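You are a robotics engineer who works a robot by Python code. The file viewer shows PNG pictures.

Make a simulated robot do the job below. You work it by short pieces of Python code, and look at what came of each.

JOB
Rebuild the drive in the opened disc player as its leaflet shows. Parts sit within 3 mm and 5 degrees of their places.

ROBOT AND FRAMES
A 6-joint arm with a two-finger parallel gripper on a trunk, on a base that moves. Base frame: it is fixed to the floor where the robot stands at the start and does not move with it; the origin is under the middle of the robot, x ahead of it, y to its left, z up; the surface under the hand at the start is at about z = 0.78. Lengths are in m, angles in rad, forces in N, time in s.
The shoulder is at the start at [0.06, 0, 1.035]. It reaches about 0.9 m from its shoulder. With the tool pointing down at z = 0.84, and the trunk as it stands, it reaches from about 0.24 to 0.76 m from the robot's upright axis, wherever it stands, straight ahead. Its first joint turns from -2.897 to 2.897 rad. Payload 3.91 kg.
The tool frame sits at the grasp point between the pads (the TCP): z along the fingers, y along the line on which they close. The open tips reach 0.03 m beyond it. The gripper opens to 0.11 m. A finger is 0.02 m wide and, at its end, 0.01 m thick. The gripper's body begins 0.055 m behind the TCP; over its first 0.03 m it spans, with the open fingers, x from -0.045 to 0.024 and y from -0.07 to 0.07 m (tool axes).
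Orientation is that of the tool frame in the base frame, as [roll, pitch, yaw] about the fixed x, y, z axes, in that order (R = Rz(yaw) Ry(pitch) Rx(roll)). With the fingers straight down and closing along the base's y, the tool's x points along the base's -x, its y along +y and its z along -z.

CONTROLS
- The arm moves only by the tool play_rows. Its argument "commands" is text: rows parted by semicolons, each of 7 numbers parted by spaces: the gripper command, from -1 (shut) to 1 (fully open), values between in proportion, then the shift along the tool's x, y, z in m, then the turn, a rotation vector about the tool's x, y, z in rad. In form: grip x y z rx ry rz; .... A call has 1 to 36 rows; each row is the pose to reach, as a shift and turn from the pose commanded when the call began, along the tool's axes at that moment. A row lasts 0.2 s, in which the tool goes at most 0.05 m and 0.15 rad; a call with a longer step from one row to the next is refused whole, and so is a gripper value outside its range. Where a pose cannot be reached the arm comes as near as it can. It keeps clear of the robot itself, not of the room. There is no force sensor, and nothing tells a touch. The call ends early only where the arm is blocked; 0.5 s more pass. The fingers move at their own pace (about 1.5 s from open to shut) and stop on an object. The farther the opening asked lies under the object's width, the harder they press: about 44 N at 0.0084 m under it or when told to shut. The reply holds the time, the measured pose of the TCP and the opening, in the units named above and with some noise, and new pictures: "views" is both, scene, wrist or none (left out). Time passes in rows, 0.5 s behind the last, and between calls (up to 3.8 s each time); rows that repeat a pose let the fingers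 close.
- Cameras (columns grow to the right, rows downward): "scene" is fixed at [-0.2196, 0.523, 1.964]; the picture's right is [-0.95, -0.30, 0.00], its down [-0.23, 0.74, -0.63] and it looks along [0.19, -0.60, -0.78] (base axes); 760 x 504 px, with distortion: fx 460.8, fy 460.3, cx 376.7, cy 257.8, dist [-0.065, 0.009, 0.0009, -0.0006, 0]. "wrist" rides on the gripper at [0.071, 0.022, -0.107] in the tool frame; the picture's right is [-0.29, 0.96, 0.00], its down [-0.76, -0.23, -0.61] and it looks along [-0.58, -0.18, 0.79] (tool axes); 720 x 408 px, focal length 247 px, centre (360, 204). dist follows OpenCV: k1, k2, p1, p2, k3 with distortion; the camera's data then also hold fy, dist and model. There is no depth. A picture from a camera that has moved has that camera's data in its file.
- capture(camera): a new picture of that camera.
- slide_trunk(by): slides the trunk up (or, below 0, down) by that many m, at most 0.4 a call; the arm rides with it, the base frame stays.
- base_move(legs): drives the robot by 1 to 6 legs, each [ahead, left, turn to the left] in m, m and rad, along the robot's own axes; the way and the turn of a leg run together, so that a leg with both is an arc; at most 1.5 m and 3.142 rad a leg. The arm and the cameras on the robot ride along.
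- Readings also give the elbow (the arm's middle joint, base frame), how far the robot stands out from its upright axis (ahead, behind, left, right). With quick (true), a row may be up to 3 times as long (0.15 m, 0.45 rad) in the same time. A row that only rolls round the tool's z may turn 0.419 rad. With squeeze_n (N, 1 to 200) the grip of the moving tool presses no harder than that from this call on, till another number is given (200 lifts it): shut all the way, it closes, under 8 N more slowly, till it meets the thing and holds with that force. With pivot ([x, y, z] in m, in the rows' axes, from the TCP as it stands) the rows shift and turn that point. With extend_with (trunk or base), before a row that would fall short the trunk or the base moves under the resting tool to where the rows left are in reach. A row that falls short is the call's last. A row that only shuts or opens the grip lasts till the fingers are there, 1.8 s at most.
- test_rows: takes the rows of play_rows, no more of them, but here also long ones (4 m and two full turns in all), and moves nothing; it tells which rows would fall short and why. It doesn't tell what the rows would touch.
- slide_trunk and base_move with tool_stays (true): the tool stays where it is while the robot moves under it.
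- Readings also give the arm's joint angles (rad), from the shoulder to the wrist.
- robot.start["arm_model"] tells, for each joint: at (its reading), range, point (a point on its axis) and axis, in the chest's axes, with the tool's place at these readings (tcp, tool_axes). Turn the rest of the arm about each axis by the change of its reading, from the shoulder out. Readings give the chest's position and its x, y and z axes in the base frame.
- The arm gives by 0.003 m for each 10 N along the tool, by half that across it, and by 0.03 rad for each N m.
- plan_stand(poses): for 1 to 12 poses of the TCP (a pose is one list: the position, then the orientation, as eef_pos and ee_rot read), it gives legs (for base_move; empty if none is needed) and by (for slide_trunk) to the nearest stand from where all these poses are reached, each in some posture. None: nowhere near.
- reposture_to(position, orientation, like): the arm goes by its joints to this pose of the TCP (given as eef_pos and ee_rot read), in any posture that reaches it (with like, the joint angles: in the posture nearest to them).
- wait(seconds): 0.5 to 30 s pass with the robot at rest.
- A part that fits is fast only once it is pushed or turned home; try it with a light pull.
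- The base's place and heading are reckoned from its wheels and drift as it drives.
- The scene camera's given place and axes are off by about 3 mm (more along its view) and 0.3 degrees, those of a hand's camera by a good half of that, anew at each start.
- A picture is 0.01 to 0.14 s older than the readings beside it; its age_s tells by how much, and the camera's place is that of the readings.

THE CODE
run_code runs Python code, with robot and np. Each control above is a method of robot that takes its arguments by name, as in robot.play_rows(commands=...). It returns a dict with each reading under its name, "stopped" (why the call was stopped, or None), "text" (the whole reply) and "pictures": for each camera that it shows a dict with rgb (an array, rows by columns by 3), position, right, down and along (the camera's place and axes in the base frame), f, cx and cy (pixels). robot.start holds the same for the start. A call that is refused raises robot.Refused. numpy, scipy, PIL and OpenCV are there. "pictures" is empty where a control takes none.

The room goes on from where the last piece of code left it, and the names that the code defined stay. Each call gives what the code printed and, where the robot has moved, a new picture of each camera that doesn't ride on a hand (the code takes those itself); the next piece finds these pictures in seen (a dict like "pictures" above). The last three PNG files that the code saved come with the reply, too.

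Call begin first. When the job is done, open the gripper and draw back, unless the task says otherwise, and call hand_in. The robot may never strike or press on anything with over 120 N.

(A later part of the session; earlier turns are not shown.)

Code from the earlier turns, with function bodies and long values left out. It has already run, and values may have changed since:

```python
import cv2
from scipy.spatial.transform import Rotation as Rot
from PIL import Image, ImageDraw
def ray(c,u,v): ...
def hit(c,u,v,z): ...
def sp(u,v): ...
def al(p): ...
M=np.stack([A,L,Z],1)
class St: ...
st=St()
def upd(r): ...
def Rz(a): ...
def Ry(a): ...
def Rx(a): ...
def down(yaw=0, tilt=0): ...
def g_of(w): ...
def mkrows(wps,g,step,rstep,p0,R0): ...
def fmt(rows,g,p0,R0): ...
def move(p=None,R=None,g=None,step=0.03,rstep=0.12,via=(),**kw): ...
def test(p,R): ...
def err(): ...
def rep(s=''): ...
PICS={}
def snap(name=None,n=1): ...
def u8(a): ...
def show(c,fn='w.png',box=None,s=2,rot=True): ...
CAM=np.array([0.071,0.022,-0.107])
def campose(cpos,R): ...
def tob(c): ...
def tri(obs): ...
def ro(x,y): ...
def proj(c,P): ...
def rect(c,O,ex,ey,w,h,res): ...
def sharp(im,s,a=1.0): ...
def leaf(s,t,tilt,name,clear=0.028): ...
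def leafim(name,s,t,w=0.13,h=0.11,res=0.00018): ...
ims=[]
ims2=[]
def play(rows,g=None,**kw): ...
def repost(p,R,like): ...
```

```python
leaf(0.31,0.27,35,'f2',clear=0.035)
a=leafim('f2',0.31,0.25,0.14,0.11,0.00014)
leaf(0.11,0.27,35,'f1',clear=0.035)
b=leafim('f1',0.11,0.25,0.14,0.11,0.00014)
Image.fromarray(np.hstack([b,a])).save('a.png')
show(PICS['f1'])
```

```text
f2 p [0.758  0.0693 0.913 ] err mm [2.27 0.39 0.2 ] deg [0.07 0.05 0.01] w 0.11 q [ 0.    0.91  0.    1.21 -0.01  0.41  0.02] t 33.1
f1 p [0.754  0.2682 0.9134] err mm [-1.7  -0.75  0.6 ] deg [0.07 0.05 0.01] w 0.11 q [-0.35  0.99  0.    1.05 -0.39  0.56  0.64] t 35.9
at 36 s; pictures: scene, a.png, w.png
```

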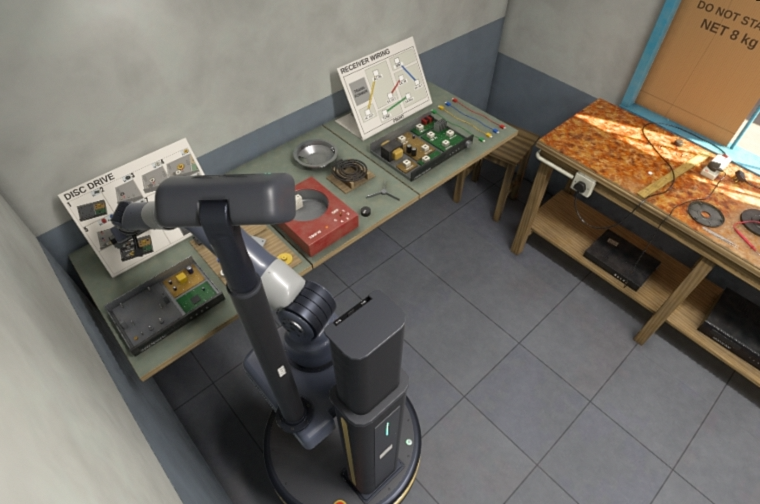

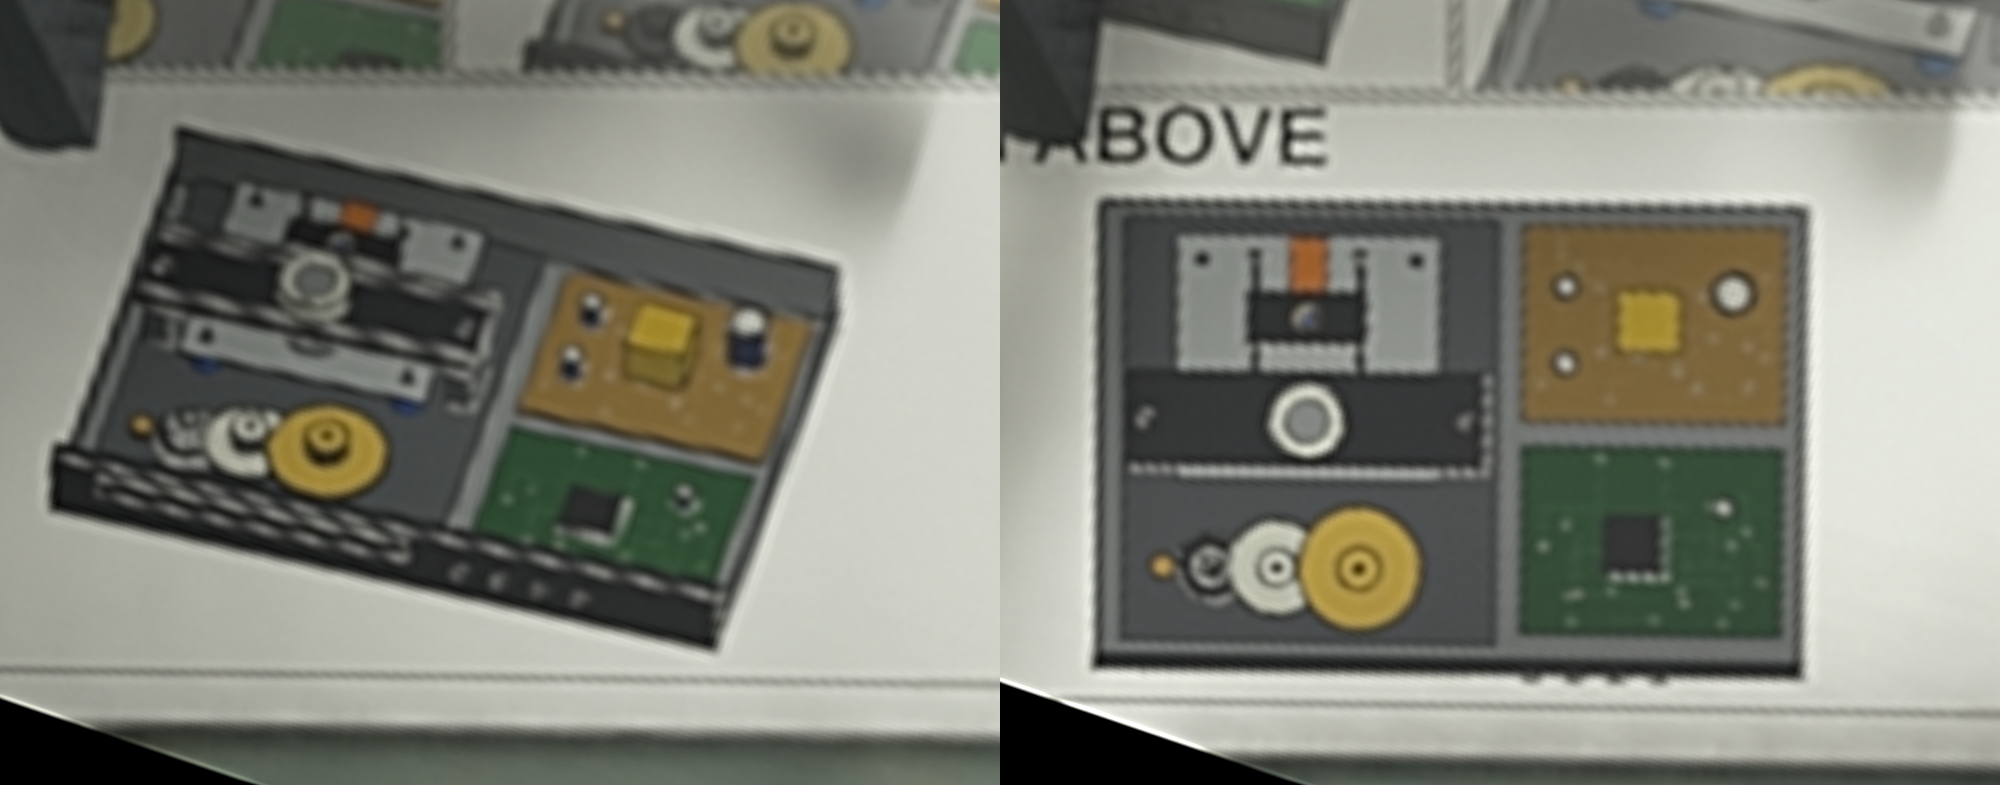

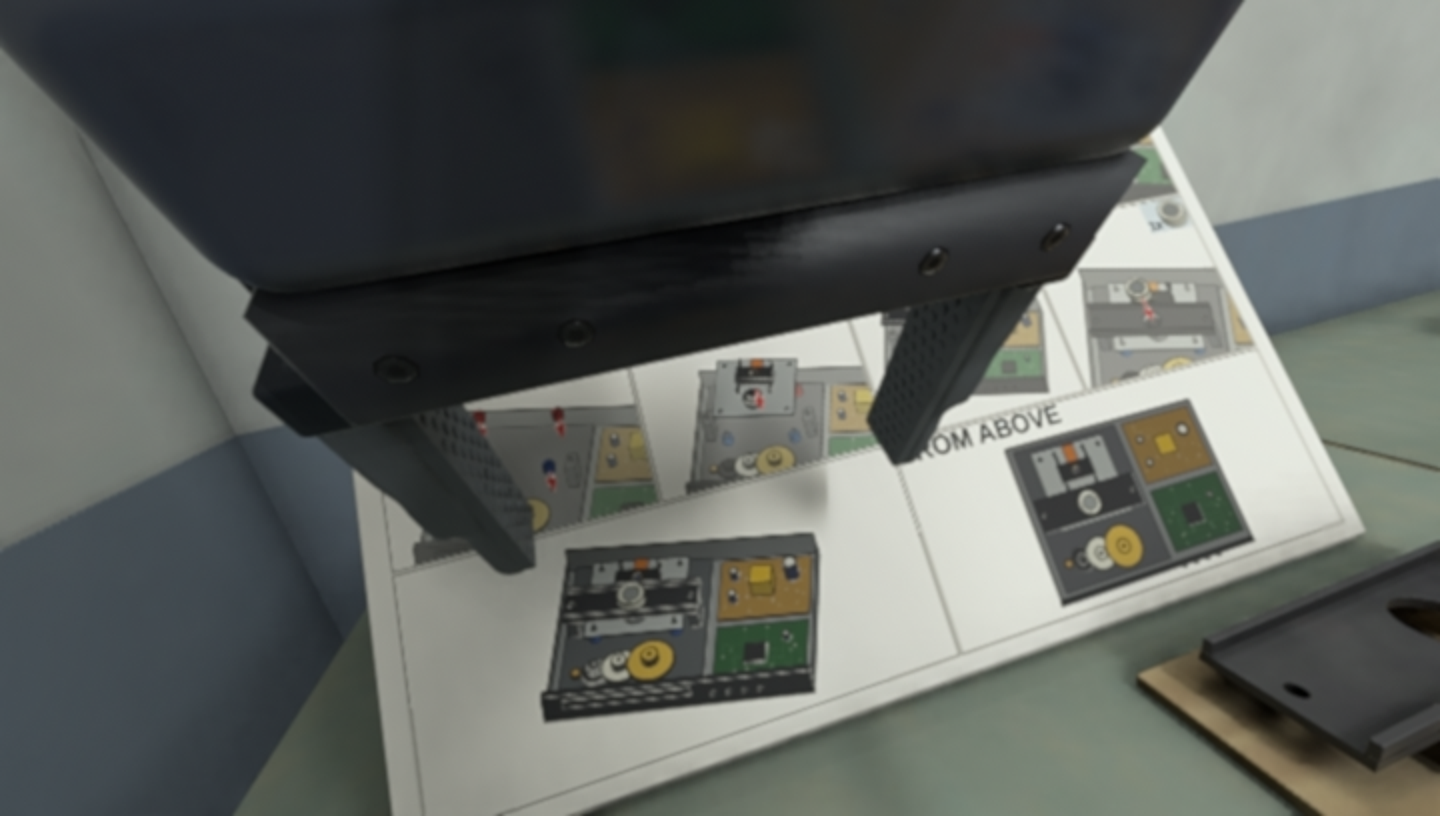

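```python
def go(p,R,name=None,n=4,**kw):
    move(p,R,**kw); robot.wait(seconds=0.5)
    r=robot.wait(seconds=0.5); upd(r); rep(name or '')
    if name: return snap(name,n)
def top(c,a0,a1,l0,l1,z,res=0.0002):
    # picture: up = +A, right = -L
    return rect(c,np.array([a1,l1,z]),np.array([0,-1.,0]),np.array([-1.,0,0]),l1-l0,a1-a0,res)
move([0.66,0.27,0.95],down(0,10))
go([0.57,0.34,0.90],down(0),'a1'); show(PICS['a1'],'a.png')
go([0.49,0.34,0.90],down(0),'a2'); show(PICS['a2'],'b.png')
P=[];
for i in range(10):
    rr=robot.wait(seconds=0.5); P.append(rr['eef_pos']+rr['ee_rot']+[rr['gripper_width']])
print(np.array(P))
for i in range(4):
    rr=robot.capture(camera='wrist'); print(rr['pictures']['wrist']['position'],rr['pictures']['wrist']['along'],rr.keys())
```

```text
a1 p [0.5692 0.3414 0.9026] err mm [-0.8   1.42  2.6 ] deg [-0.09  0.11 -0.16] w 0.11 q [-0.52  0.88  0.    1.18 -0.    1.09  0.54] t 40.1
a2 p [0.4902 0.3396 0.9024] err mm [ 0.22 -0.38  2.4 ] deg [-0.09  0.11 -0.16] w 0.11 q [-0.6   0.73  0.    1.45  0.    0.96  0.61] t 42.2
[[ 0.5946  0.0459  0.9024 -3.14   -0.002   2.61    0.11  ]
 [ 0.5946  0.0459  0.9024 -3.14   -0.002   2.61    0.11  ]
 [ 0.5946  0.0459  0.9024 -3.14   -0.002   2.61    0.11  ]
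 [ 0.5946  0.0459  0.9024 -3.14   -0.002   2.61    0.11  ]
 [ 0.5946  0.0459  0.9024 -3.14   -0.002   2.61    0.11  ]
 [ 0.5946  0.0459  0.9024 -3.14   -0.002   2.61    0.11  ]
 [ 0.5946  0.0459  0.9024 -3.14   -0.002   2.61    0.11  ]
 [ 0.5946  0.0459  0.9024 -3.14   -0.002   2.61    0.11  ]
 [ 0.5946  0.0459  0.9024 -3.14   -0.002   2.61    0.11  ]
 [ 0.5946  0.0459  0.9024 -3.14   -0.002   2.61    0.11  ]]
[0.545  0.1006 1.0108] [ 0.4109 -0.4464 -0.7949] dict_keys(['stopped', 'text', 'taken', 'pictures'])
[0.545  0.1006 1.0108] [ 0.4109 -0.4464 -0.7949] dict_keys(['stopped', 'text', 'taken', 'pictures'])
[0.545  0.1006 1.0108] [ 0.4109 -0.4464 -0.7949] dict_keys(['stopped', 'text', 'taken', 'pictures'])
[0.545  0.1006 1.0108] [ 0.4109 -0.4464 -0.7949] dict_keys(['stopped', 'text', 'taken', 'pictures'])
at 47 s; pictures: scene, a.png, b.png
```

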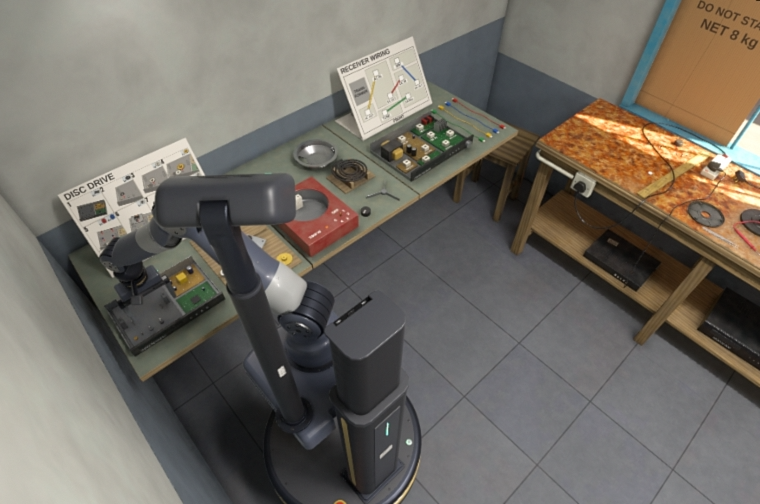

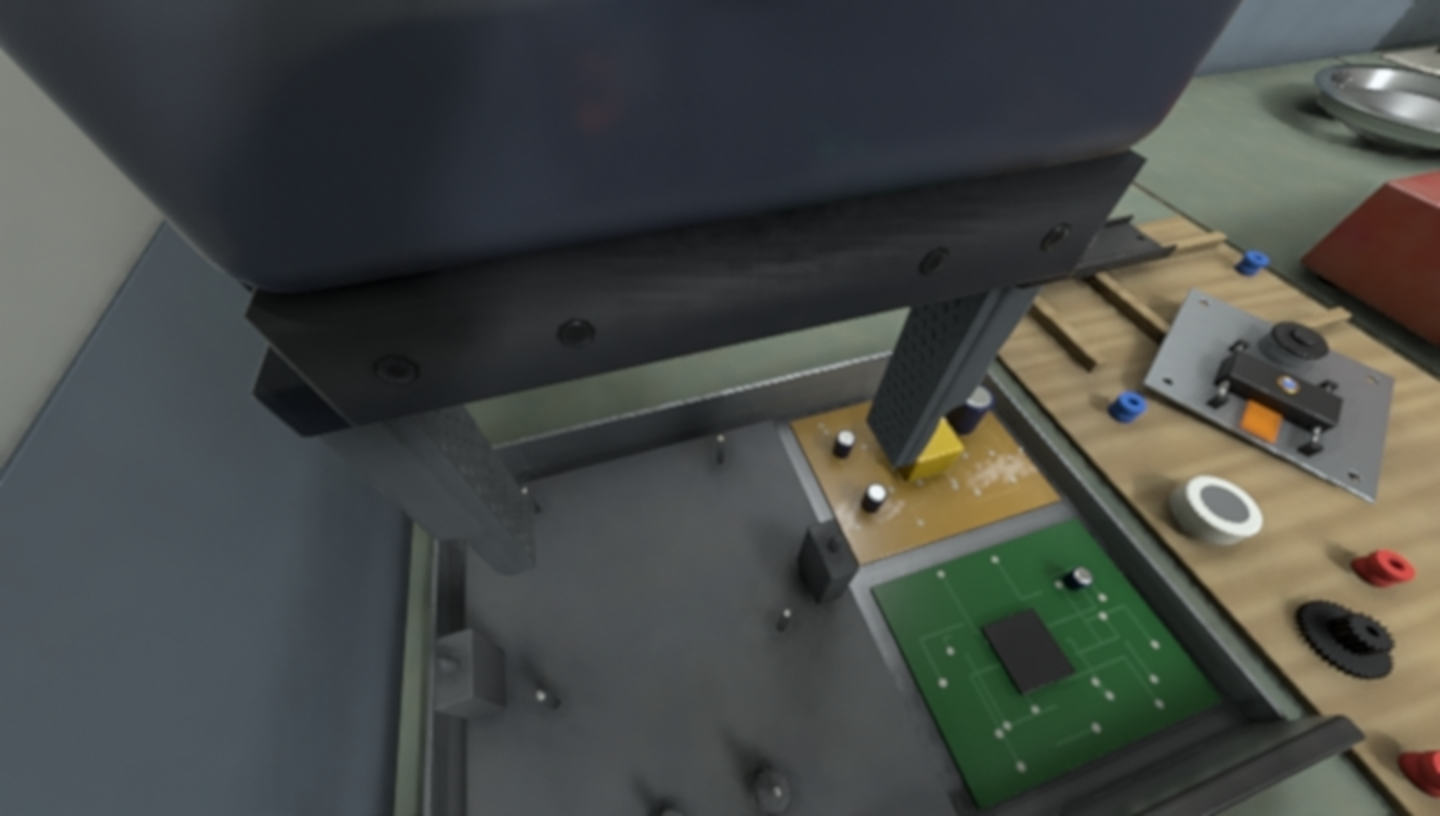

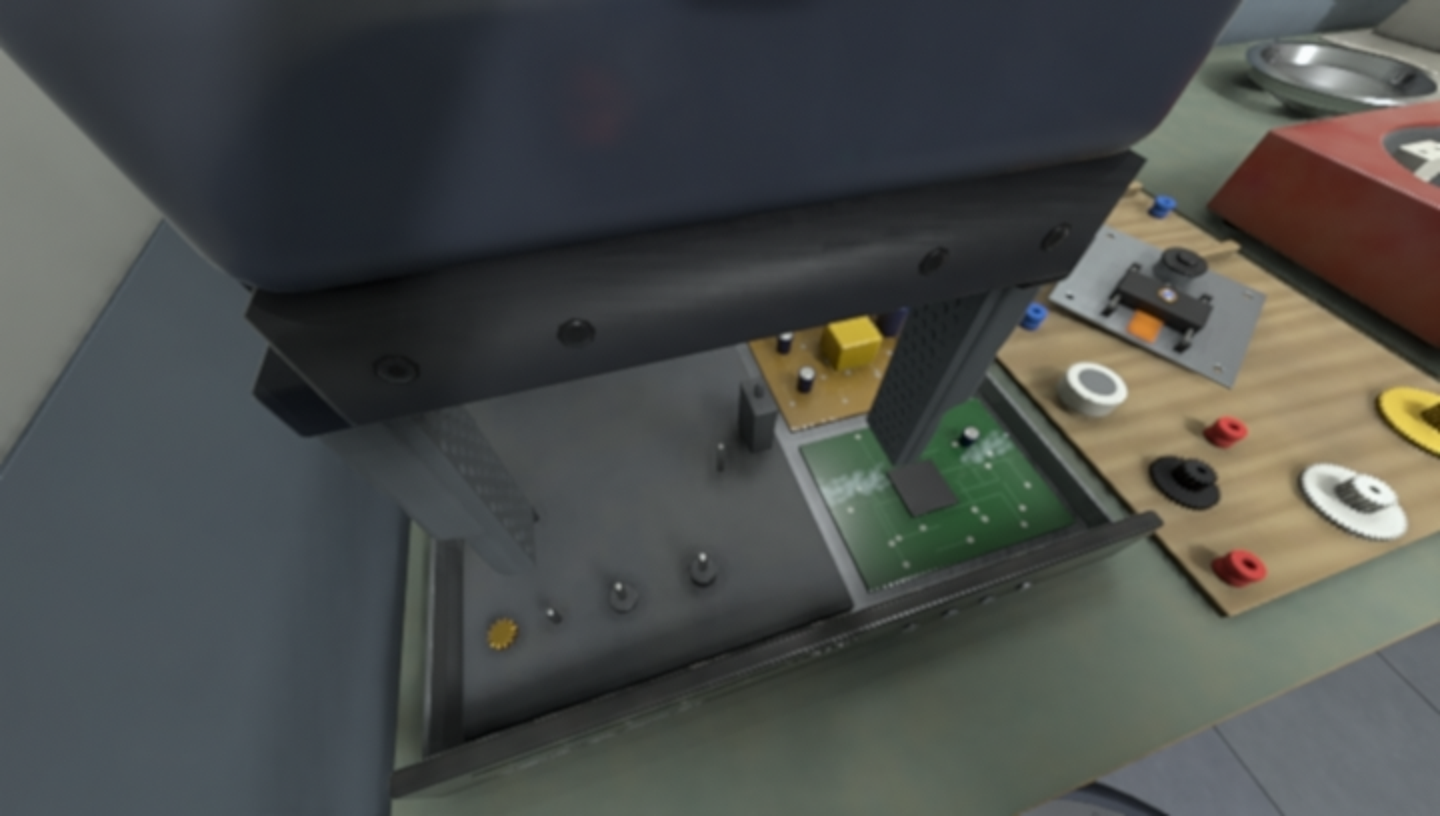

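```python
def go(p,R,name=None,n=4,**kw):
    move(p,R,**kw)
    r=robot.wait(seconds=0.5); upd(r); rep(name or '')
    if name: return snap(name,n)
go([0.53,0.28,0.90],down(0),'a3')
go([0.53,0.28,0.90],down(45),'a4')
go([0.54,0.36,0.90],down(90),'a5')
go([0.54,0.25,0.90],down(90),'a6')
go([0.54,0.27,0.93],down(135),'a7')
go([0.52,0.24,0.90],down(180),'a8')
go([0.52,0.32,0.92],down(180),'a9')
def grid(names,fn,cols=2,s=1.3):
    ims=[np.array(Image.fromarray(u8(PICS[n]['rgb'])).rotate(180).resize((int(720*s),int(408*s)),Image.BICUBIC)) for n in names]
    while len(ims)%cols: ims.append(ims[0]*0)
    Image.fromarray(np.vstack([np.hstack(ims[i:i+cols]) for i in range(0,len(ims),cols)])).save(fn)
grid(['a4','a5','a6','a7','a8','a9'],'a.png')
```

```text
a3 p [0.5306 0.2803 0.9023] err mm [0.57 0.28 2.3 ] deg [-0.03  0.11 -0.16] w 0.11 q [-0.45  0.74  0.    1.44 -0.    0.96  0.47] t 48.9
a4 p [0.5317 0.2802 0.9008] err mm [1.65 0.21 0.8 ] deg [-0.15  0.1   0.06] w 0.11 q [-0.45  0.74  0.    1.44 -0.    0.96 -0.32] t 51.1
a5 p [0.5398 0.3598 0.9003] err mm [-0.19 -0.2   0.3 ] deg [-0.17  0.03 -0.02] w 0.11 q [-0.58  0.85  0.    1.24  0.    1.05 -0.98] t 53.5
a6 p [0.5392 0.2488 0.9014] err mm [-0.79 -1.16  1.4 ] deg [-0.11  0.09 -0.14] w 0.11 q [-0.39  0.73  0.    1.46 -0.    0.96 -1.17] t 55.3
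a7 p [0.5387 0.2695 0.9288] err mm [-1.29 -0.49 -1.2 ] deg [-0.15 -0.1  -0.16] w 0.11 q [-0.42  0.7   0.    1.41 -0.    1.03 -1.91] t 57.8
a8 p [0.5185 0.2399 0.9017] err mm [-1.49 -0.13  1.7 ] deg [-0.21  0.11 -0.07] w 0.11 q [-0.39  0.69  0.    1.54 -0.    0.92 -2.74] t 60.1
a9 p [0.5198 0.3213 0.922 ] err mm [-0.17  1.25  2.  ] deg [-0.26  0.06 -0.24] w 0.11 q [-0.54  0.73  0.    1.38 -0.    1.03 -2.59] t 61.8
at 62 s; pictures: scene, a.png
```

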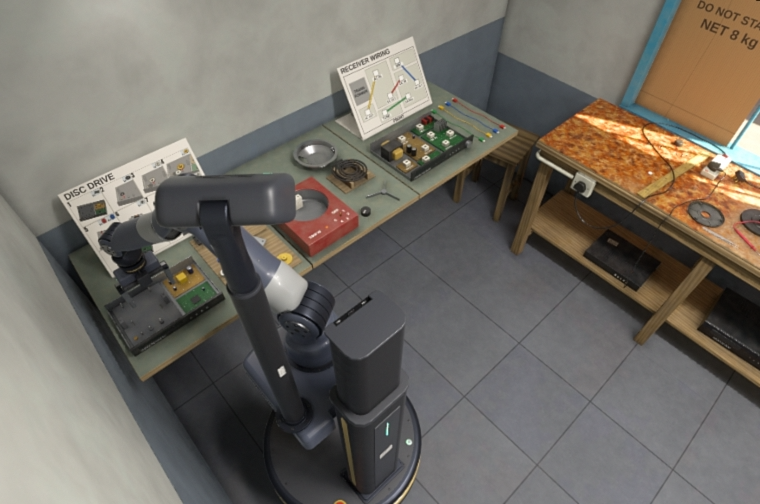

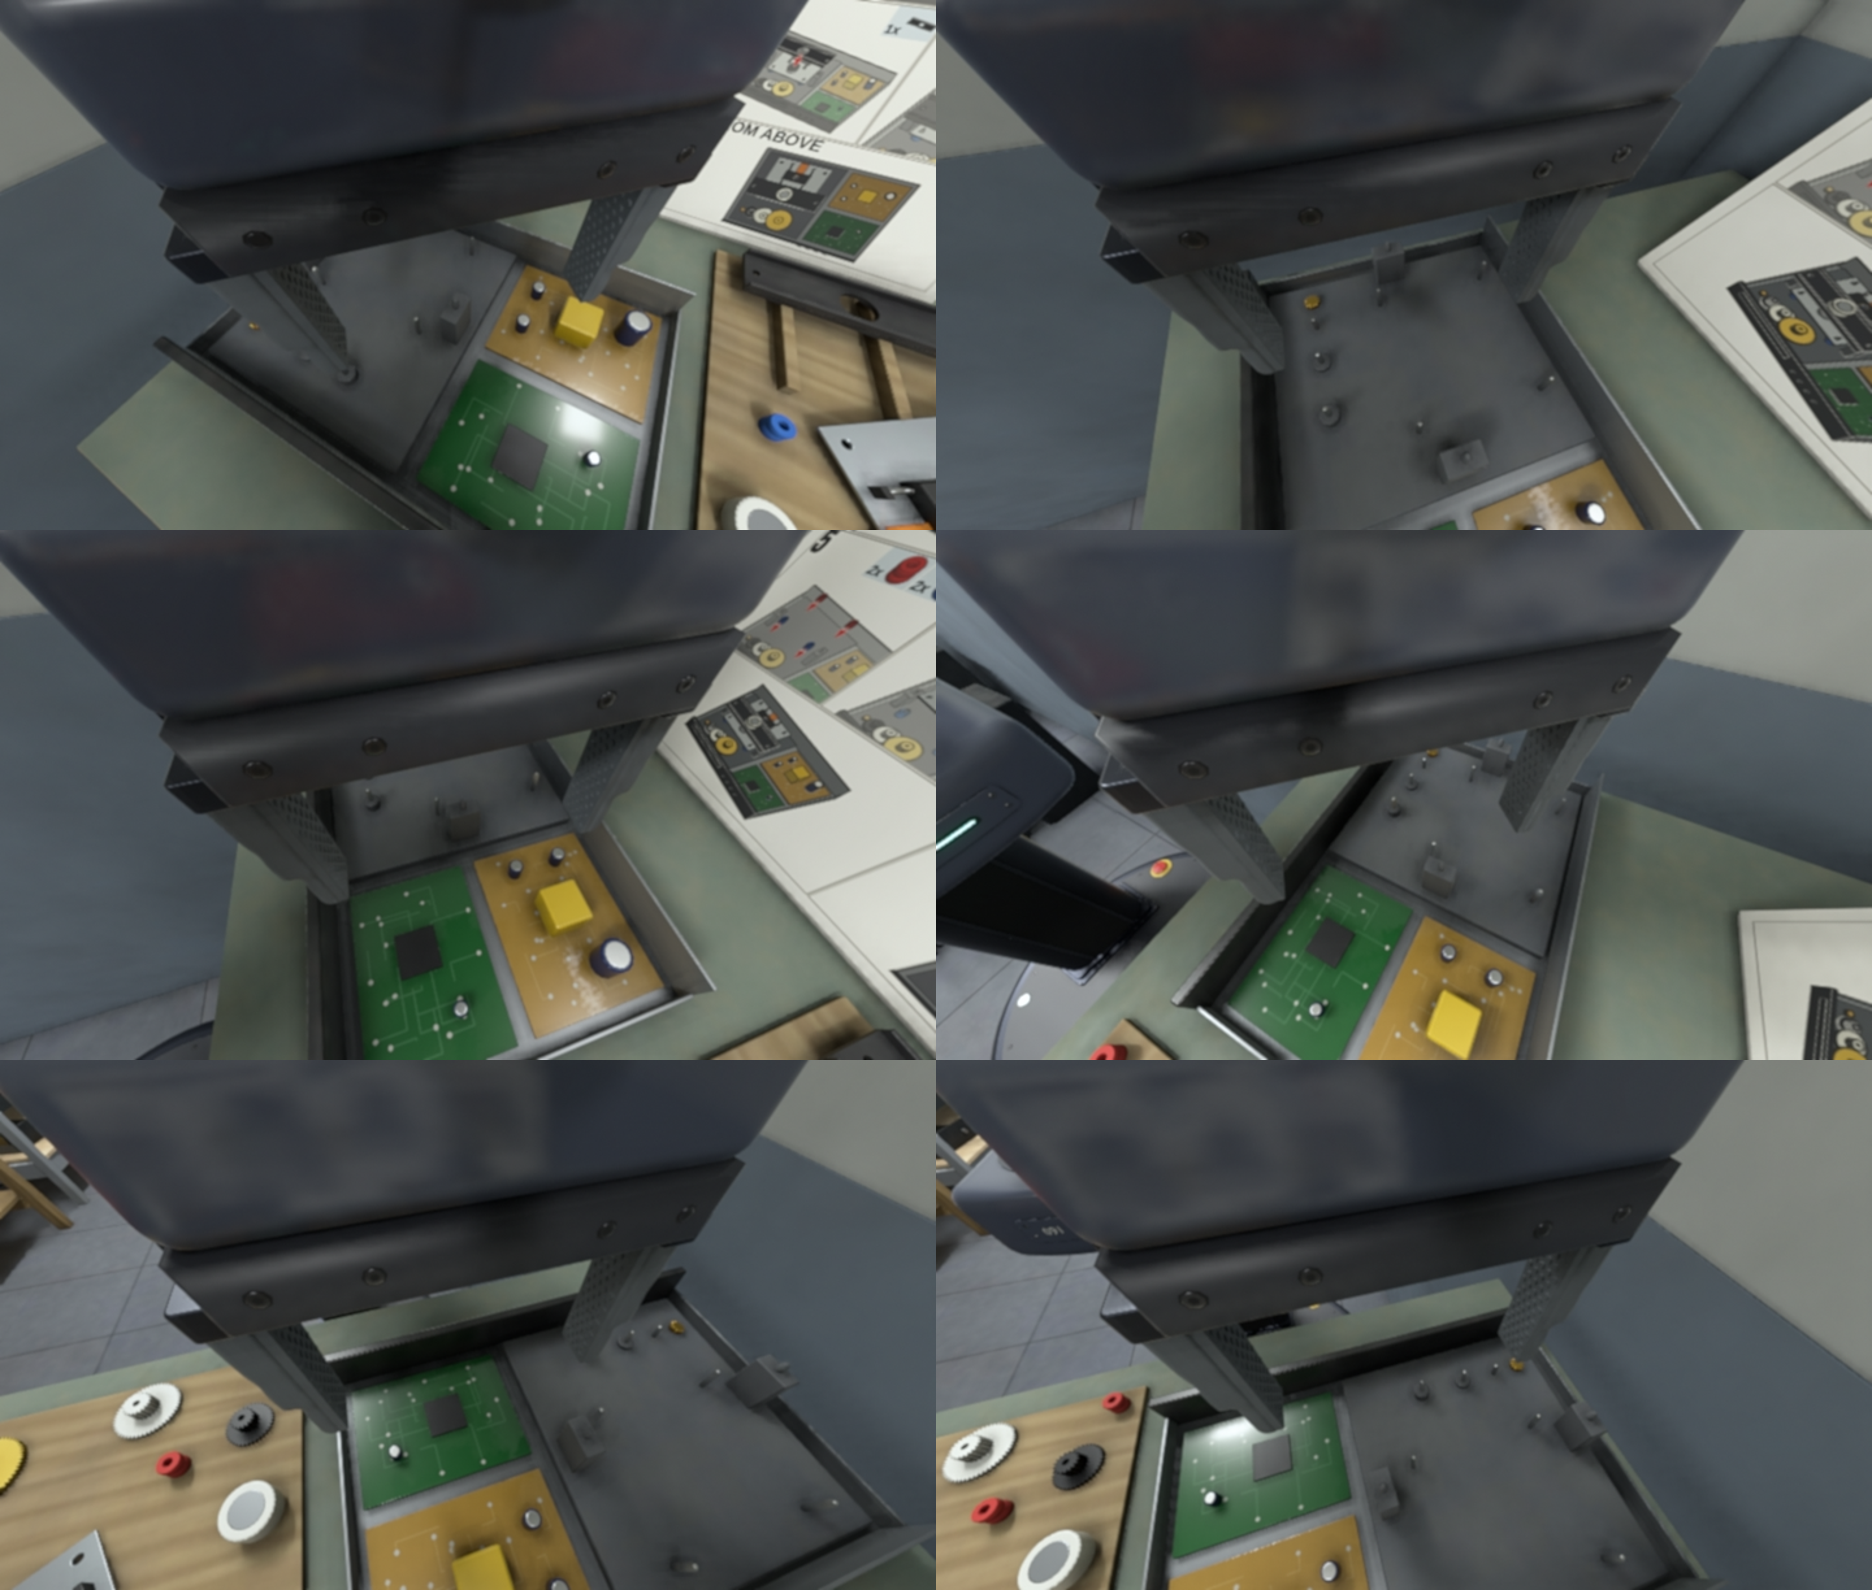

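```python
x,res=tri([(PICS['a1'],*ro(1021,767)),(PICS['a2'],*ro(906,565))]); print(x,res)
x2,res=tri([(PICS['a1'],*ro(1159,704)),(PICS['a2'],*ro(1023,524))]); print(x2,res)
zp=(x[2]+x2[2])/2
names=['a1','a2','a3','a4','a6','a7','a8','a9']
ims=[u8(top(PICS[n],0.45,0.55,0.16,0.29,zp,0.0003)) for n in names]
Image.fromarray(np.vstack([np.hstack(ims[:4]),np.hstack(ims[4:])])).save('a.png')
for n in names:
    c=PICS[n]; Rc=np.stack([c['right'],c['down'],c['along']],1)
    print(n,c['tR'].T@(c['position']-c['tp']),Rot.from_matrix(c['tR'].T@Rc).as_rotvec())
```

```text
[0.4707 0.2571 0.7889] [0. 0.]
[0.4719 0.1939 0.7896] [0.1 0.1]
a1 [ 0.0717  0.022  -0.1064] [-0.4495 -0.608   1.7874]
a2 [ 0.0706  0.0219 -0.1083] [-0.4503 -0.6058  1.7881]
a3 [ 0.0708  0.0221 -0.1067] [-0.4502 -0.6076  1.7875]
a4 [ 0.0712  0.0219 -0.1078] [-0.447  -0.6072  1.7908]
a6 [ 0.0705  0.0203 -0.1071] [-0.4481 -0.6071  1.7877]
a7 [ 0.0723  0.021  -0.1078] [-0.4508 -0.6065  1.7894]
a8 [ 0.073   0.0215 -0.1059] [-0.4499 -0.6047  1.7928]
a9 [ 0.0726  0.0209 -0.1065] [-0.4519 -0.6055  1.7884]
at 62 s; pictures: a.png
```

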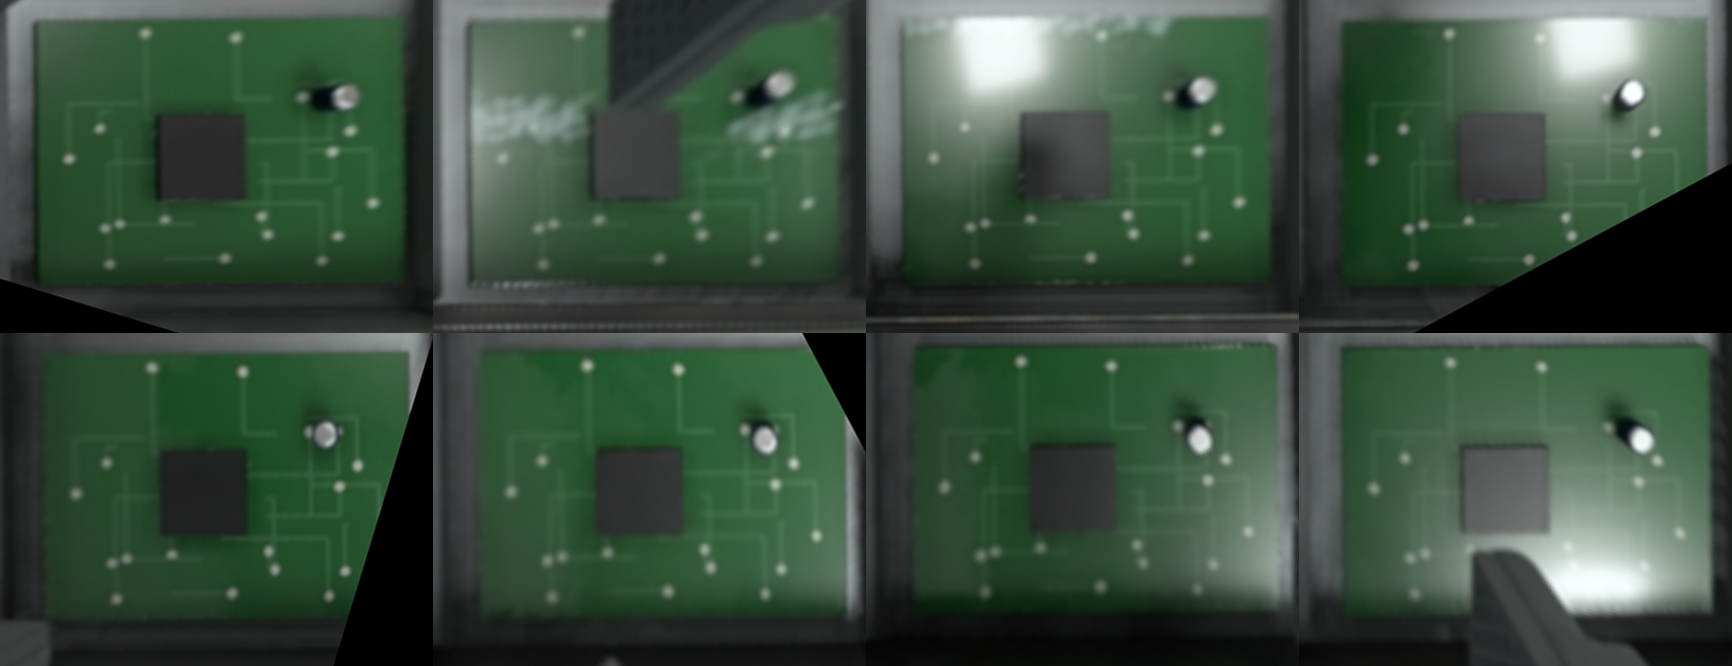

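```python
from scipy.optimize import least_squares
pads_px=[(145,33),(236,37),(99,128),(69,158),(350,131),(332,152),(373,203),(261,216),(267,234),(338,236),(322,260),(225,258),(165,219),(120,224),(105,228),(110,264)]
PADS=np.array([[0.55-y*0.0003,0.29-x*0.0003,zp] for x,y in pads_px])
def pad_obs(c,PADS,res=0.00015,srch=0.004):
    a0,a1,l0,l1=0.45,0.55,0.16,0.29
    im=top(c,a0,a1,l0,l1,PADS[0,2],res)
    g=im[...,0]*0.7+im[...,2]*0.3
    d=cv2.GaussianBlur(g,(0,0),0.0007/res)-cv2.GaussianBlur(g,(0,0),0.0016/res)
    px=np.stack([(l1-PADS[:,1])/res,(a1-PADS[:,0])/res],1)
    n=int(srch/res);best=(-1e9,0,0)
    ip=np.round(px).astype(int); dc=np.clip(d,-5,10)
    for dy in range(-n,n+1):
        for dx in range(-n,n+1):
            s=dc[np.clip(ip[:,1]+dy,0,d.shape[0]-1),np.clip(ip[:,0]+dx,0,d.shape[1]-1)].sum()
            if s>best[0]: best=(s,dx,dy)
    out={}
    for i,(x,y) in enumerate(ip+best[1:]):
        k=7; w=d[y-k:y+k+1,x-k:x+k+1]
        if w.shape!=(2*k+1,2*k+1): continue
        j=np.unravel_index(w.argmax(),w.shape)
        if min(j)==0 or max(j)==2*k or w.max()<7: continue
        yy,xx=y-k+j[0],x-k+j[1]
        if g[yy-12:yy+13,xx-12:xx+13].min()<3: continue
        sx=0.5*(d[yy,xx-1]-d[yy,xx+1])/(d[yy,xx-1]-2*d[yy,xx]+d[yy,xx+1]); sy=0.5*(d[yy-1,xx]-d[yy+1,xx])/(d[yy-1,xx]-2*d[yy,xx]+d[yy+1,xx])
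        P=np.array([a1-(yy+sy)*res,l1-(xx+sx)*res,PADS[0,2]])
        out[i]=proj(c,P)
    return out
OBS={n:pad_obs(PICS[n],PADS) for n in names}
print({n:len(o) for n,o in OBS.items()})
def Rc_of(c): return np.stack([c['right'],c['down'],c['along']],1)
Rtc=Rot.from_matrix(np.array([PICS[n]['tR'].T@Rc_of(PICS[n]) for n in names])).mean().as_matrix()
def ba(mode,names,freef=False):
    def cams(x):
        out={}
        for n in names:
            c=PICS[n]
            if mode=='cam': Rc=Rc_of(c); Rt=Rc@Rtc.T; pc=c['position']
            else: Rt=c['tR']; Rc=Rt@Rtc; pc=c['tp']+Rt@CAM
            Rc=Rc@Rot.from_rotvec(x[3:6]).as_matrix()
            out[n]=dict(position=pc+Rt@x[:3],right=Rc[:,0],down=Rc[:,1],along=Rc[:,2],f=247*(1+x[6]),cx=360+x[7],cy=204+x[8])
        return out
    def f(x):
        cs=cams(x); P=np.c_[x[10:].reshape(-1,2),np.full(len(PADS),x[9])]
        r=[(proj(cs[n],P[i])-uv) for n in names for i,uv in OBS[n].items()]
        return np.r_[np.ravel(r),x[:3]/0.002*0.2,x[3:6]/0.003*0.2,x[6]*(10 if freef else 1e4),(x[7:9]+0.5)*(0.05 if freef else 100)]
    x0=np.r_[np.zeros(9),zp,PADS[:,:2].ravel()]
    s=least_squares(f,x0,loss='soft_l1',f_scale=0.3,x_scale='jac')
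    r=f(s.x)[:-9].reshape(-1,2);print(mode,'rms',np.sqrt((r**2).mean()),s.x[:3]*1000,np.degrees(s.x[3:6]),s.x[6:10])
    k=0
    for n in names:
        m=len(OBS[n]); print('  ',n,r[k:k+m].mean(0).round(2),r[k:k+m].std(0).round(2)); k+=m
    return s.x
x1=ba('cam',names);x2=ba('tcp',names);x3=ba('cam',names,True)
```

```text
{'a1': 0, 'a2': 9, 'a3': 0, 'a4': 13, 'a6': 0, 'a7': 0, 'a8': 9, 'a9': 14}
cam rms 0.16462754126696375 [-0.5443 -0.8918 -0.1264] [ 0.2754 -0.0727 -0.0244] [-0.     -0.5    -0.5     0.7871]
code16:52: RuntimeWarning: Mean of empty slice.
  m=len(OBS[n]); print('  ',n,r[k:k+m].mean(0).round(2),r[k:k+m].std(0).round(2)); k+=m
numpy/_core/_methods.py:136: RuntimeWarning: invalid value encountered in divide
  ret = um.true_divide(
numpy/_core/_methods.py:222: RuntimeWarning: Degrees of freedom <= 0 for slice
  ret = _var(a, axis=axis, dtype=dtype, out=out, ddof=ddof,
numpy/_core/_methods.py:180: RuntimeWarning: invalid value encountered in divide
  arrmean = um.true_divide(arrmean, div, out=arrmean,
numpy/_core/_methods.py:211: RuntimeWarning: invalid value encountered in divide
  ret = um.true_divide(
   a1 [nan nan] [nan nan]
   a2 [-0.12 -0.18] [0.1  0.09]
   a3 [nan nan] [nan nan]
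   a4 [0.02 0.09] [0.08 0.1 ]
   a6 [nan nan] [nan nan]
   a7 [nan nan] [nan nan]
   a8 [0.05 0.25] [0.12 0.16]
   a9 [ 0.02 -0.14] [0.09 0.11]
tcp rms 0.26975915415252677 [ 4.0119  0.9085 -0.4217] [-0.7209 -0.2358 -0.1807] [ 0.     -0.5    -0.5     0.7887]
   a1 [nan nan] [nan nan]
   a2 [0.22 0.28] [0.21 0.13]
   a3 [nan nan] [nan nan]
   a4 [-0.03 -0.15] [0.11 0.17]
   a6 [nan nan] [nan nan]
   a7 [nan nan] [nan nan]
   a8 [-0.06 -0.46] [0.09 0.29]
   a9 [-0.02  0.22] [0.05 0.2 ]
cam rms 0.10219891620246806 [-1.4244 -1.6787  0.0151] [ 0.0173  0.0722 -0.1752] [-0.0087 -0.6067  0.8701  0.7881]
   a1 [nan nan] [nan nan]
   a2 [-0.01 -0.06] [0.06 0.08]
   a3 [nan nan] [nan nan]
   a4 [-0.01  0.02] [0.1  0.05]
   a6 [nan nan] [nan nan]
   a7 [nan nan] [nan nan]
   a8 [0.   0.09] [0.12 0.13]
   a9 [ 0.01 -0.04] [0.11 0.08]
at 62 s; pictures: none, as the robot has not moved
```

```python
res=0.00015
im=top(PICS['a1'],0.45,0.55,0.16,0.29,zp,res); g=im[...,0]*0.7+im[...,2]*0.3
d=cv2.GaussianBlur(g,(0,0),0.0007/res)-cv2.GaussianBlur(g,(0,0),0.0016/res)
px=np.stack([(0.29-PADS[:,1])/res,(0.55-PADS[:,0])/res],1).round().astype(int)
print(d[px[:,1],px[:,0]], g[px[:,1],px[:,0]], g.dtype, np.isnan(g).any())
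print([g[y-12:y+13,x-12:x+13].min() for x,y in px])
print(pad_obs(PICS['a1'],PADS).keys())
```

```text
[35.0511 37.8321 38.5571 42.5865 43.7325 43.3832 42.3653 38.5466 38.2085
 39.0417 31.0123 34.1566 35.0498 33.4863 34.5599 31.339 ] [143.0248 144.5312 139.2465 144.7875 156.791  157.6806 149.0537 142.8713
 138.9012 137.9775 109.7119 119.0649 129.3196 129.2681 130.2967 110.4286] float32 False
[np.float32(57.728386), np.float32(55.085175), np.float32(47.054283), np.float32(44.61565), np.float32(48.920876), np.float32(49.143093), np.float32(46.189713), np.float32(44.692116), np.float32(47.431553), np.float32(40.32571), np.float32(32.705982), np.float32(34.94619), np.float32(41.39688), np.float32(41.587807), np.float32(42.10224), np.float32(32.6224)]
dict_keys([])
at 62 s; pictures: none, as the robot has not moved
```

```python
def pad_obs(c,PADS,res=0.00015,srch=0.004):
    a0,a1,l0,l1=0.45,0.55,0.16,0.29
    im=top(c,a0,a1,l0,l1,PADS[0,2],res)
    g=im[...,0]*0.7+im[...,2]*0.3
    d=cv2.GaussianBlur(g,(0,0),0.0007/res)-cv2.GaussianBlur(g,(0,0),0.0016/res)
    px=np.stack([(l1-PADS[:,1])/res,(a1-PADS[:,0])/res],1)
    n=int(srch/res);best=(-1e9,0,0)
    ip=np.round(px).astype(int); dc=np.clip(d,-5,60)
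    for dy in range(-n,n+1):
        for dx in range(-n,n+1):
            s=dc[np.clip(ip[:,1]+dy,0,d.shape[0]-1),np.clip(ip[:,0]+dx,0,d.shape[1]-1)].sum()
            if s>best[0]: best=(s,dx,dy)
    out={}
    for i,(x,y) in enumerate(ip+best[1:]):
        k=7; w=d[y-k:y+k+1,x-k:x+k+1]
        if w.shape!=(2*k+1,2*k+1): continue
        j=np.unravel_index(w.argmax(),w.shape)
        if min(j)==0 or max(j)==2*k or w.max()<12: continue
        yy,xx=y-k+j[0],x-k+j[1]
        if g[yy-20:yy+21,xx-20:xx+21].min()<3: continue
        sx=0.5*(d[yy,xx-1]-d[yy,xx+1])/(d[yy,xx-1]-2*d[yy,xx]+d[yy,xx+1]); sy=0.5*(d[yy-1,xx]-d[yy+1,xx])/(d[yy-1,xx]-2*d[yy,xx]+d[yy+1,xx])
        P=np.array([a1-(yy+sy)*res,l1-(xx+sx)*res,PADS[0,2]])
        out[i]=proj(c,P)
    return out
OBS={n:pad_obs(PICS[n],PADS) for n in names}
print({n:len(o) for n,o in OBS.items()})
x1=ba('cam',names);x2=ba('tcp',names);x3=ba('cam',names,True)
```

```text
{'a1': 16, 'a2': 14, 'a3': 15, 'a4': 11, 'a6': 15, 'a7': 16, 'a8': 16, 'a9': 11}
cam rms 0.2978542030017309 [ 0.075  -1.7971  1.1255] [ 0.0268  0.1111 -0.1151] [-0.     -0.5    -0.4999  0.7878]
   a1 [0.08 0.1 ] [0.12 0.03]
   a2 [-0.06 -0.18] [0.07 0.07]
   a3 [-0.48 -0.04] [0.08 0.09]
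   a4 [ 0.79 -0.04] [0.07 0.07]
   a6 [-0.04  0.07] [0.05 0.05]
   a7 [-0.26  0.08] [0.09 0.11]
   a8 [0.05 0.1 ] [0.1 0.1]
   a9 [ 0.66 -0.31] [0.14 0.05]
tcp rms 0.5210278573261099 [ 1.1841 -0.2686 -2.4162] [-0.0372 -0.3263  0.1964] [ 0.     -0.5001 -0.5     0.7894]
   a1 [-0.04  0.04] [0.07 0.08]
   a2 [0.25 0.17] [0.06 0.07]
   a3 [-0.8  -0.12] [0.15 0.08]
   a4 [ 0.4  -1.38] [0.21 0.26]
   a6 [-0.78  0.68] [0.07 0.1 ]
   a7 [0.44 0.25] [0.17 0.08]
   a8 [ 0.2  -0.47] [0.09 0.14]
   a9 [-0.17 -0.08] [0.1  0.06]
cam rms 0.2823317626665171 [ 0.2002 -1.6665  1.5552] [-0.2502  0.1888 -0.1217] [ 0.0012 -0.0502  1.2183  0.7863]
   a1 [0.06 0.03] [0.13 0.07]
   a2 [ 0.05 -0.09] [0.09 0.07]
   a3 [-0.45  0.01] [0.1  0.08]
   a4 [ 0.75 -0.09] [0.09 0.04]
   a6 [-0.14  0.04] [0.09 0.06]
   a7 [-0.29  0.08] [0.12 0.07]
   a8 [0.07 0.14] [0.04 0.09]
   a9 [ 0.61 -0.24] [0.19 0.05]
at 62 s; pictures: none, as the robot has not moved
```

```python
_snap=snap
def snap(name=None,n=1):
    d=_snap(name,n); d['cp']=st.cp.copy(); d['cR']=st.cR.copy(); d['q']=st.q.copy(); return d
HE=x1.copy(); PADS=np.c_[x1[10:].reshape(-1,2),np.full(len(PADS),x1[9])]
def fix(c):
    d=dict(c); Rc=Rc_of(c); Rt=Rc@Rtc.T; Rc=Rc@Rot.from_rotvec(HE[3:6]).as_matrix()
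    d.update(position=c['position']+Rt@HE[:3],right=Rc[:,0],down=Rc[:,1],along=Rc[:,2],cx=359.5,cy=203.5); return d
def padoff(c):
    c=fix(c); o=pad_obs(c,PADS)
    def f(x):
        d=dict(c); d['position']=c['position']+x
        return np.ravel([proj(d,PADS[i])-uv for i,uv in o.items()])
    s=least_squares(f,np.zeros(3),loss='soft_l1',f_scale=0.2,x_scale=1e-3)
    return c['position']+s.x, np.sqrt((s.fun**2).mean()),len(o)
p0=np.array([0.55,0.21,0.88]); go(p0+[0,0,0.03],down(0))
T=[]
for dd in [(0,0,0),(0,0,0),(.3,0,0),(.6,0,0),(.9,0,0),(.6,0,0),(.3,0,0),(0,0,0),(0,.3,0),(0,.6,0),(0,.9,0),(0,.6,0),(0,.3,0),(0,0,0),(0,0,3),(0,0,6),(0,0,20),(0,0,6),(0,0,3),(0,0,0)]:
    move(p0+np.array(dd)/1000); upd(robot.wait(seconds=0.5)); c=snap(None,2)
    pv,rms,n=padoff(c); cc=st.cp+st.cR@CAM
    print(dd,'vis',((pv-cc)*1000).round(2),'cam',((c['position']-cc)*1000).round(2),'tcp',((st.p-st.cp)*1000).round(2),'rot',np.degrees(Rot.from_matrix(Rc_of(c)@Rtc.T@st.cR.T).as_rotvec()).round(2),round(rms,2),n)
```

```text
p [0.5491 0.209  0.9099] err mm [-0.92 -1.03 -0.1 ] deg [0.03 0.23 0.24] w 0.11 q [-0.3   0.7   0.    1.47  0.    0.97  0.3 ] t 68.0
(0, 0, 0) vis [-1.02 -1.98 -1.86] cam [-1.77 -0.38  0.4 ] tcp [-4.01 -0.51 -0.7 ] rot [0.06 0.33 0.35] 0.09 15
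(0, 0, 0) vis [-0.98 -2.   -1.78] cam [-1.68 -0.33  0.5 ] tcp [-3.92 -0.46 -0.6 ] rot [0.07 0.32 0.35] 0.09 15
(0.3, 0, 0) vis [ 0.24 -2.01 -2.51] cam [-0.77 -1.01 -1.5 ] tcp [-2.51  0.77 -2.2 ] rot [0.08 0.32 0.35] 0.09 14
(0.6, 0, 0) vis [ 0.   -2.08 -2.16] cam [-1.02 -1.1  -1.2 ] tcp [-2.76  0.68 -1.9 ] rot [0.08 0.32 0.35] 0.09 14
(0.9, 0, 0) vis [ 1.16 -1.52 -1.9 ] cam [ 0.47  0.41 -0.4 ] tcp [-0.36 -0.17 -1.3 ] rot [-0.08  0.31  0.3 ] 0.07 14
(0.6, 0, 0) vis [ 0.28 -1.55 -1.65] cam [ 0.51 -0.55 -0.8 ] tcp [-1.54  0.58 -0.7 ] rot [0.1  0.18 0.34] 0.08 14
(0.3, 0, 0) vis [ 0.32 -1.97 -1.32] cam [-0.06 -2.22 -0.4 ] tcp [-1.94 -0.4  -0.7 ] rot [-0.01  0.28  0.24] 0.06 14
(0, 0, 0) vis [ 0.64 -1.95 -1.31] cam [ 0.24 -2.22 -0.4 ] tcp [-1.69 -0.32 -0.7 ] rot [-0.02  0.28  0.24] 0.06 14
(0, 0.3, 0) vis [ 0.71 -2.32 -0.99] cam [ 0.32 -2.47 -0.1 ] tcp [-1.55 -0.65 -0.3 ] rot [-0.01  0.27  0.24] 0.05 14
(0, 0.6, 0) vis [ 0.68 -2.06 -0.54] cam [ 0.05 -1.31  1.2 ] tcp [-1.07 -0.79  0.  ] rot [-0.02  0.26  0.32] 0.07 14
(0, 0.9, 0) vis [ 0.89 -2.44 -1.2 ] cam [-0.12 -0.32  1.  ] tcp [-1.13 -1.58 -0.8 ] rot [-0.01  0.3   0.3 ] 0.07 14
(0, 0.6, 0) vis [ 0.89 -2.14 -1.18] cam [-0.12 -0.02  1.  ] tcp [-1.13 -1.28 -0.8 ] rot [-0.01  0.3   0.31] 0.07 14
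(0, 0.3, 0) vis [ 1.22 -3.28  0.17] cam [-0.44 -1.76  1.1 ] tcp [-0.27 -1.06  1.7 ] rot [-0.02  0.34  0.25] 0.06 14
(0, 0, 0) vis [ 1.2  -2.98  0.14] cam [-0.44 -1.46  1.1 ] tcp [-0.27 -0.76  1.6 ] rot [-0.02  0.34  0.25] 0.06 14
(0, 0, 3) vis [ 1.5  -3.1  -0.48] cam [-0.01 -1.21  1.2 ] tcp [-0.92 -1.03  0.7 ] rot [0.   0.4  0.26] 0.06 14
(0, 0, 6) vis [ 1.25 -3.5  -0.28] cam [-0.27 -2.75  1.  ] tcp [ 0.13 -0.65  1.  ] rot [0.09 0.32 0.25] 0.06 14
(0, 0, 20) vis [ 2.05 -3.32 -1.8 ] cam [ 0.88 -1.73  0.6 ] tcp [-0.26 -1.57 -0.2 ] rot [ 0.06  0.29 -0.24] 0.06 14
(0, 0, 6) vis [ 1.38 -2.47 -0.43] cam [ 0.27 -2.09  1.6 ] tcp [-1.33 -1.73  0.2 ] rot [-0.02  0.2  -0.22] 0.06 14
(0, 0, 3) vis [ 1.73 -2.34 -0.45] cam [ 1.59 -0.97  1.6 ] tcp [ 0.77 -1.55  0.2 ] rot [-0.02  0.17 -0.15] 0.07 14
(0, 0, 0) vis [ 1.56 -2.13 -0.08] cam [ 0.31 -0.56  0.5 ] tcp [-0.59 -0.61  0.3 ] rot [ 0.1   0.33 -0.22] 0.06 14
at 89 s; pictures: scene
```

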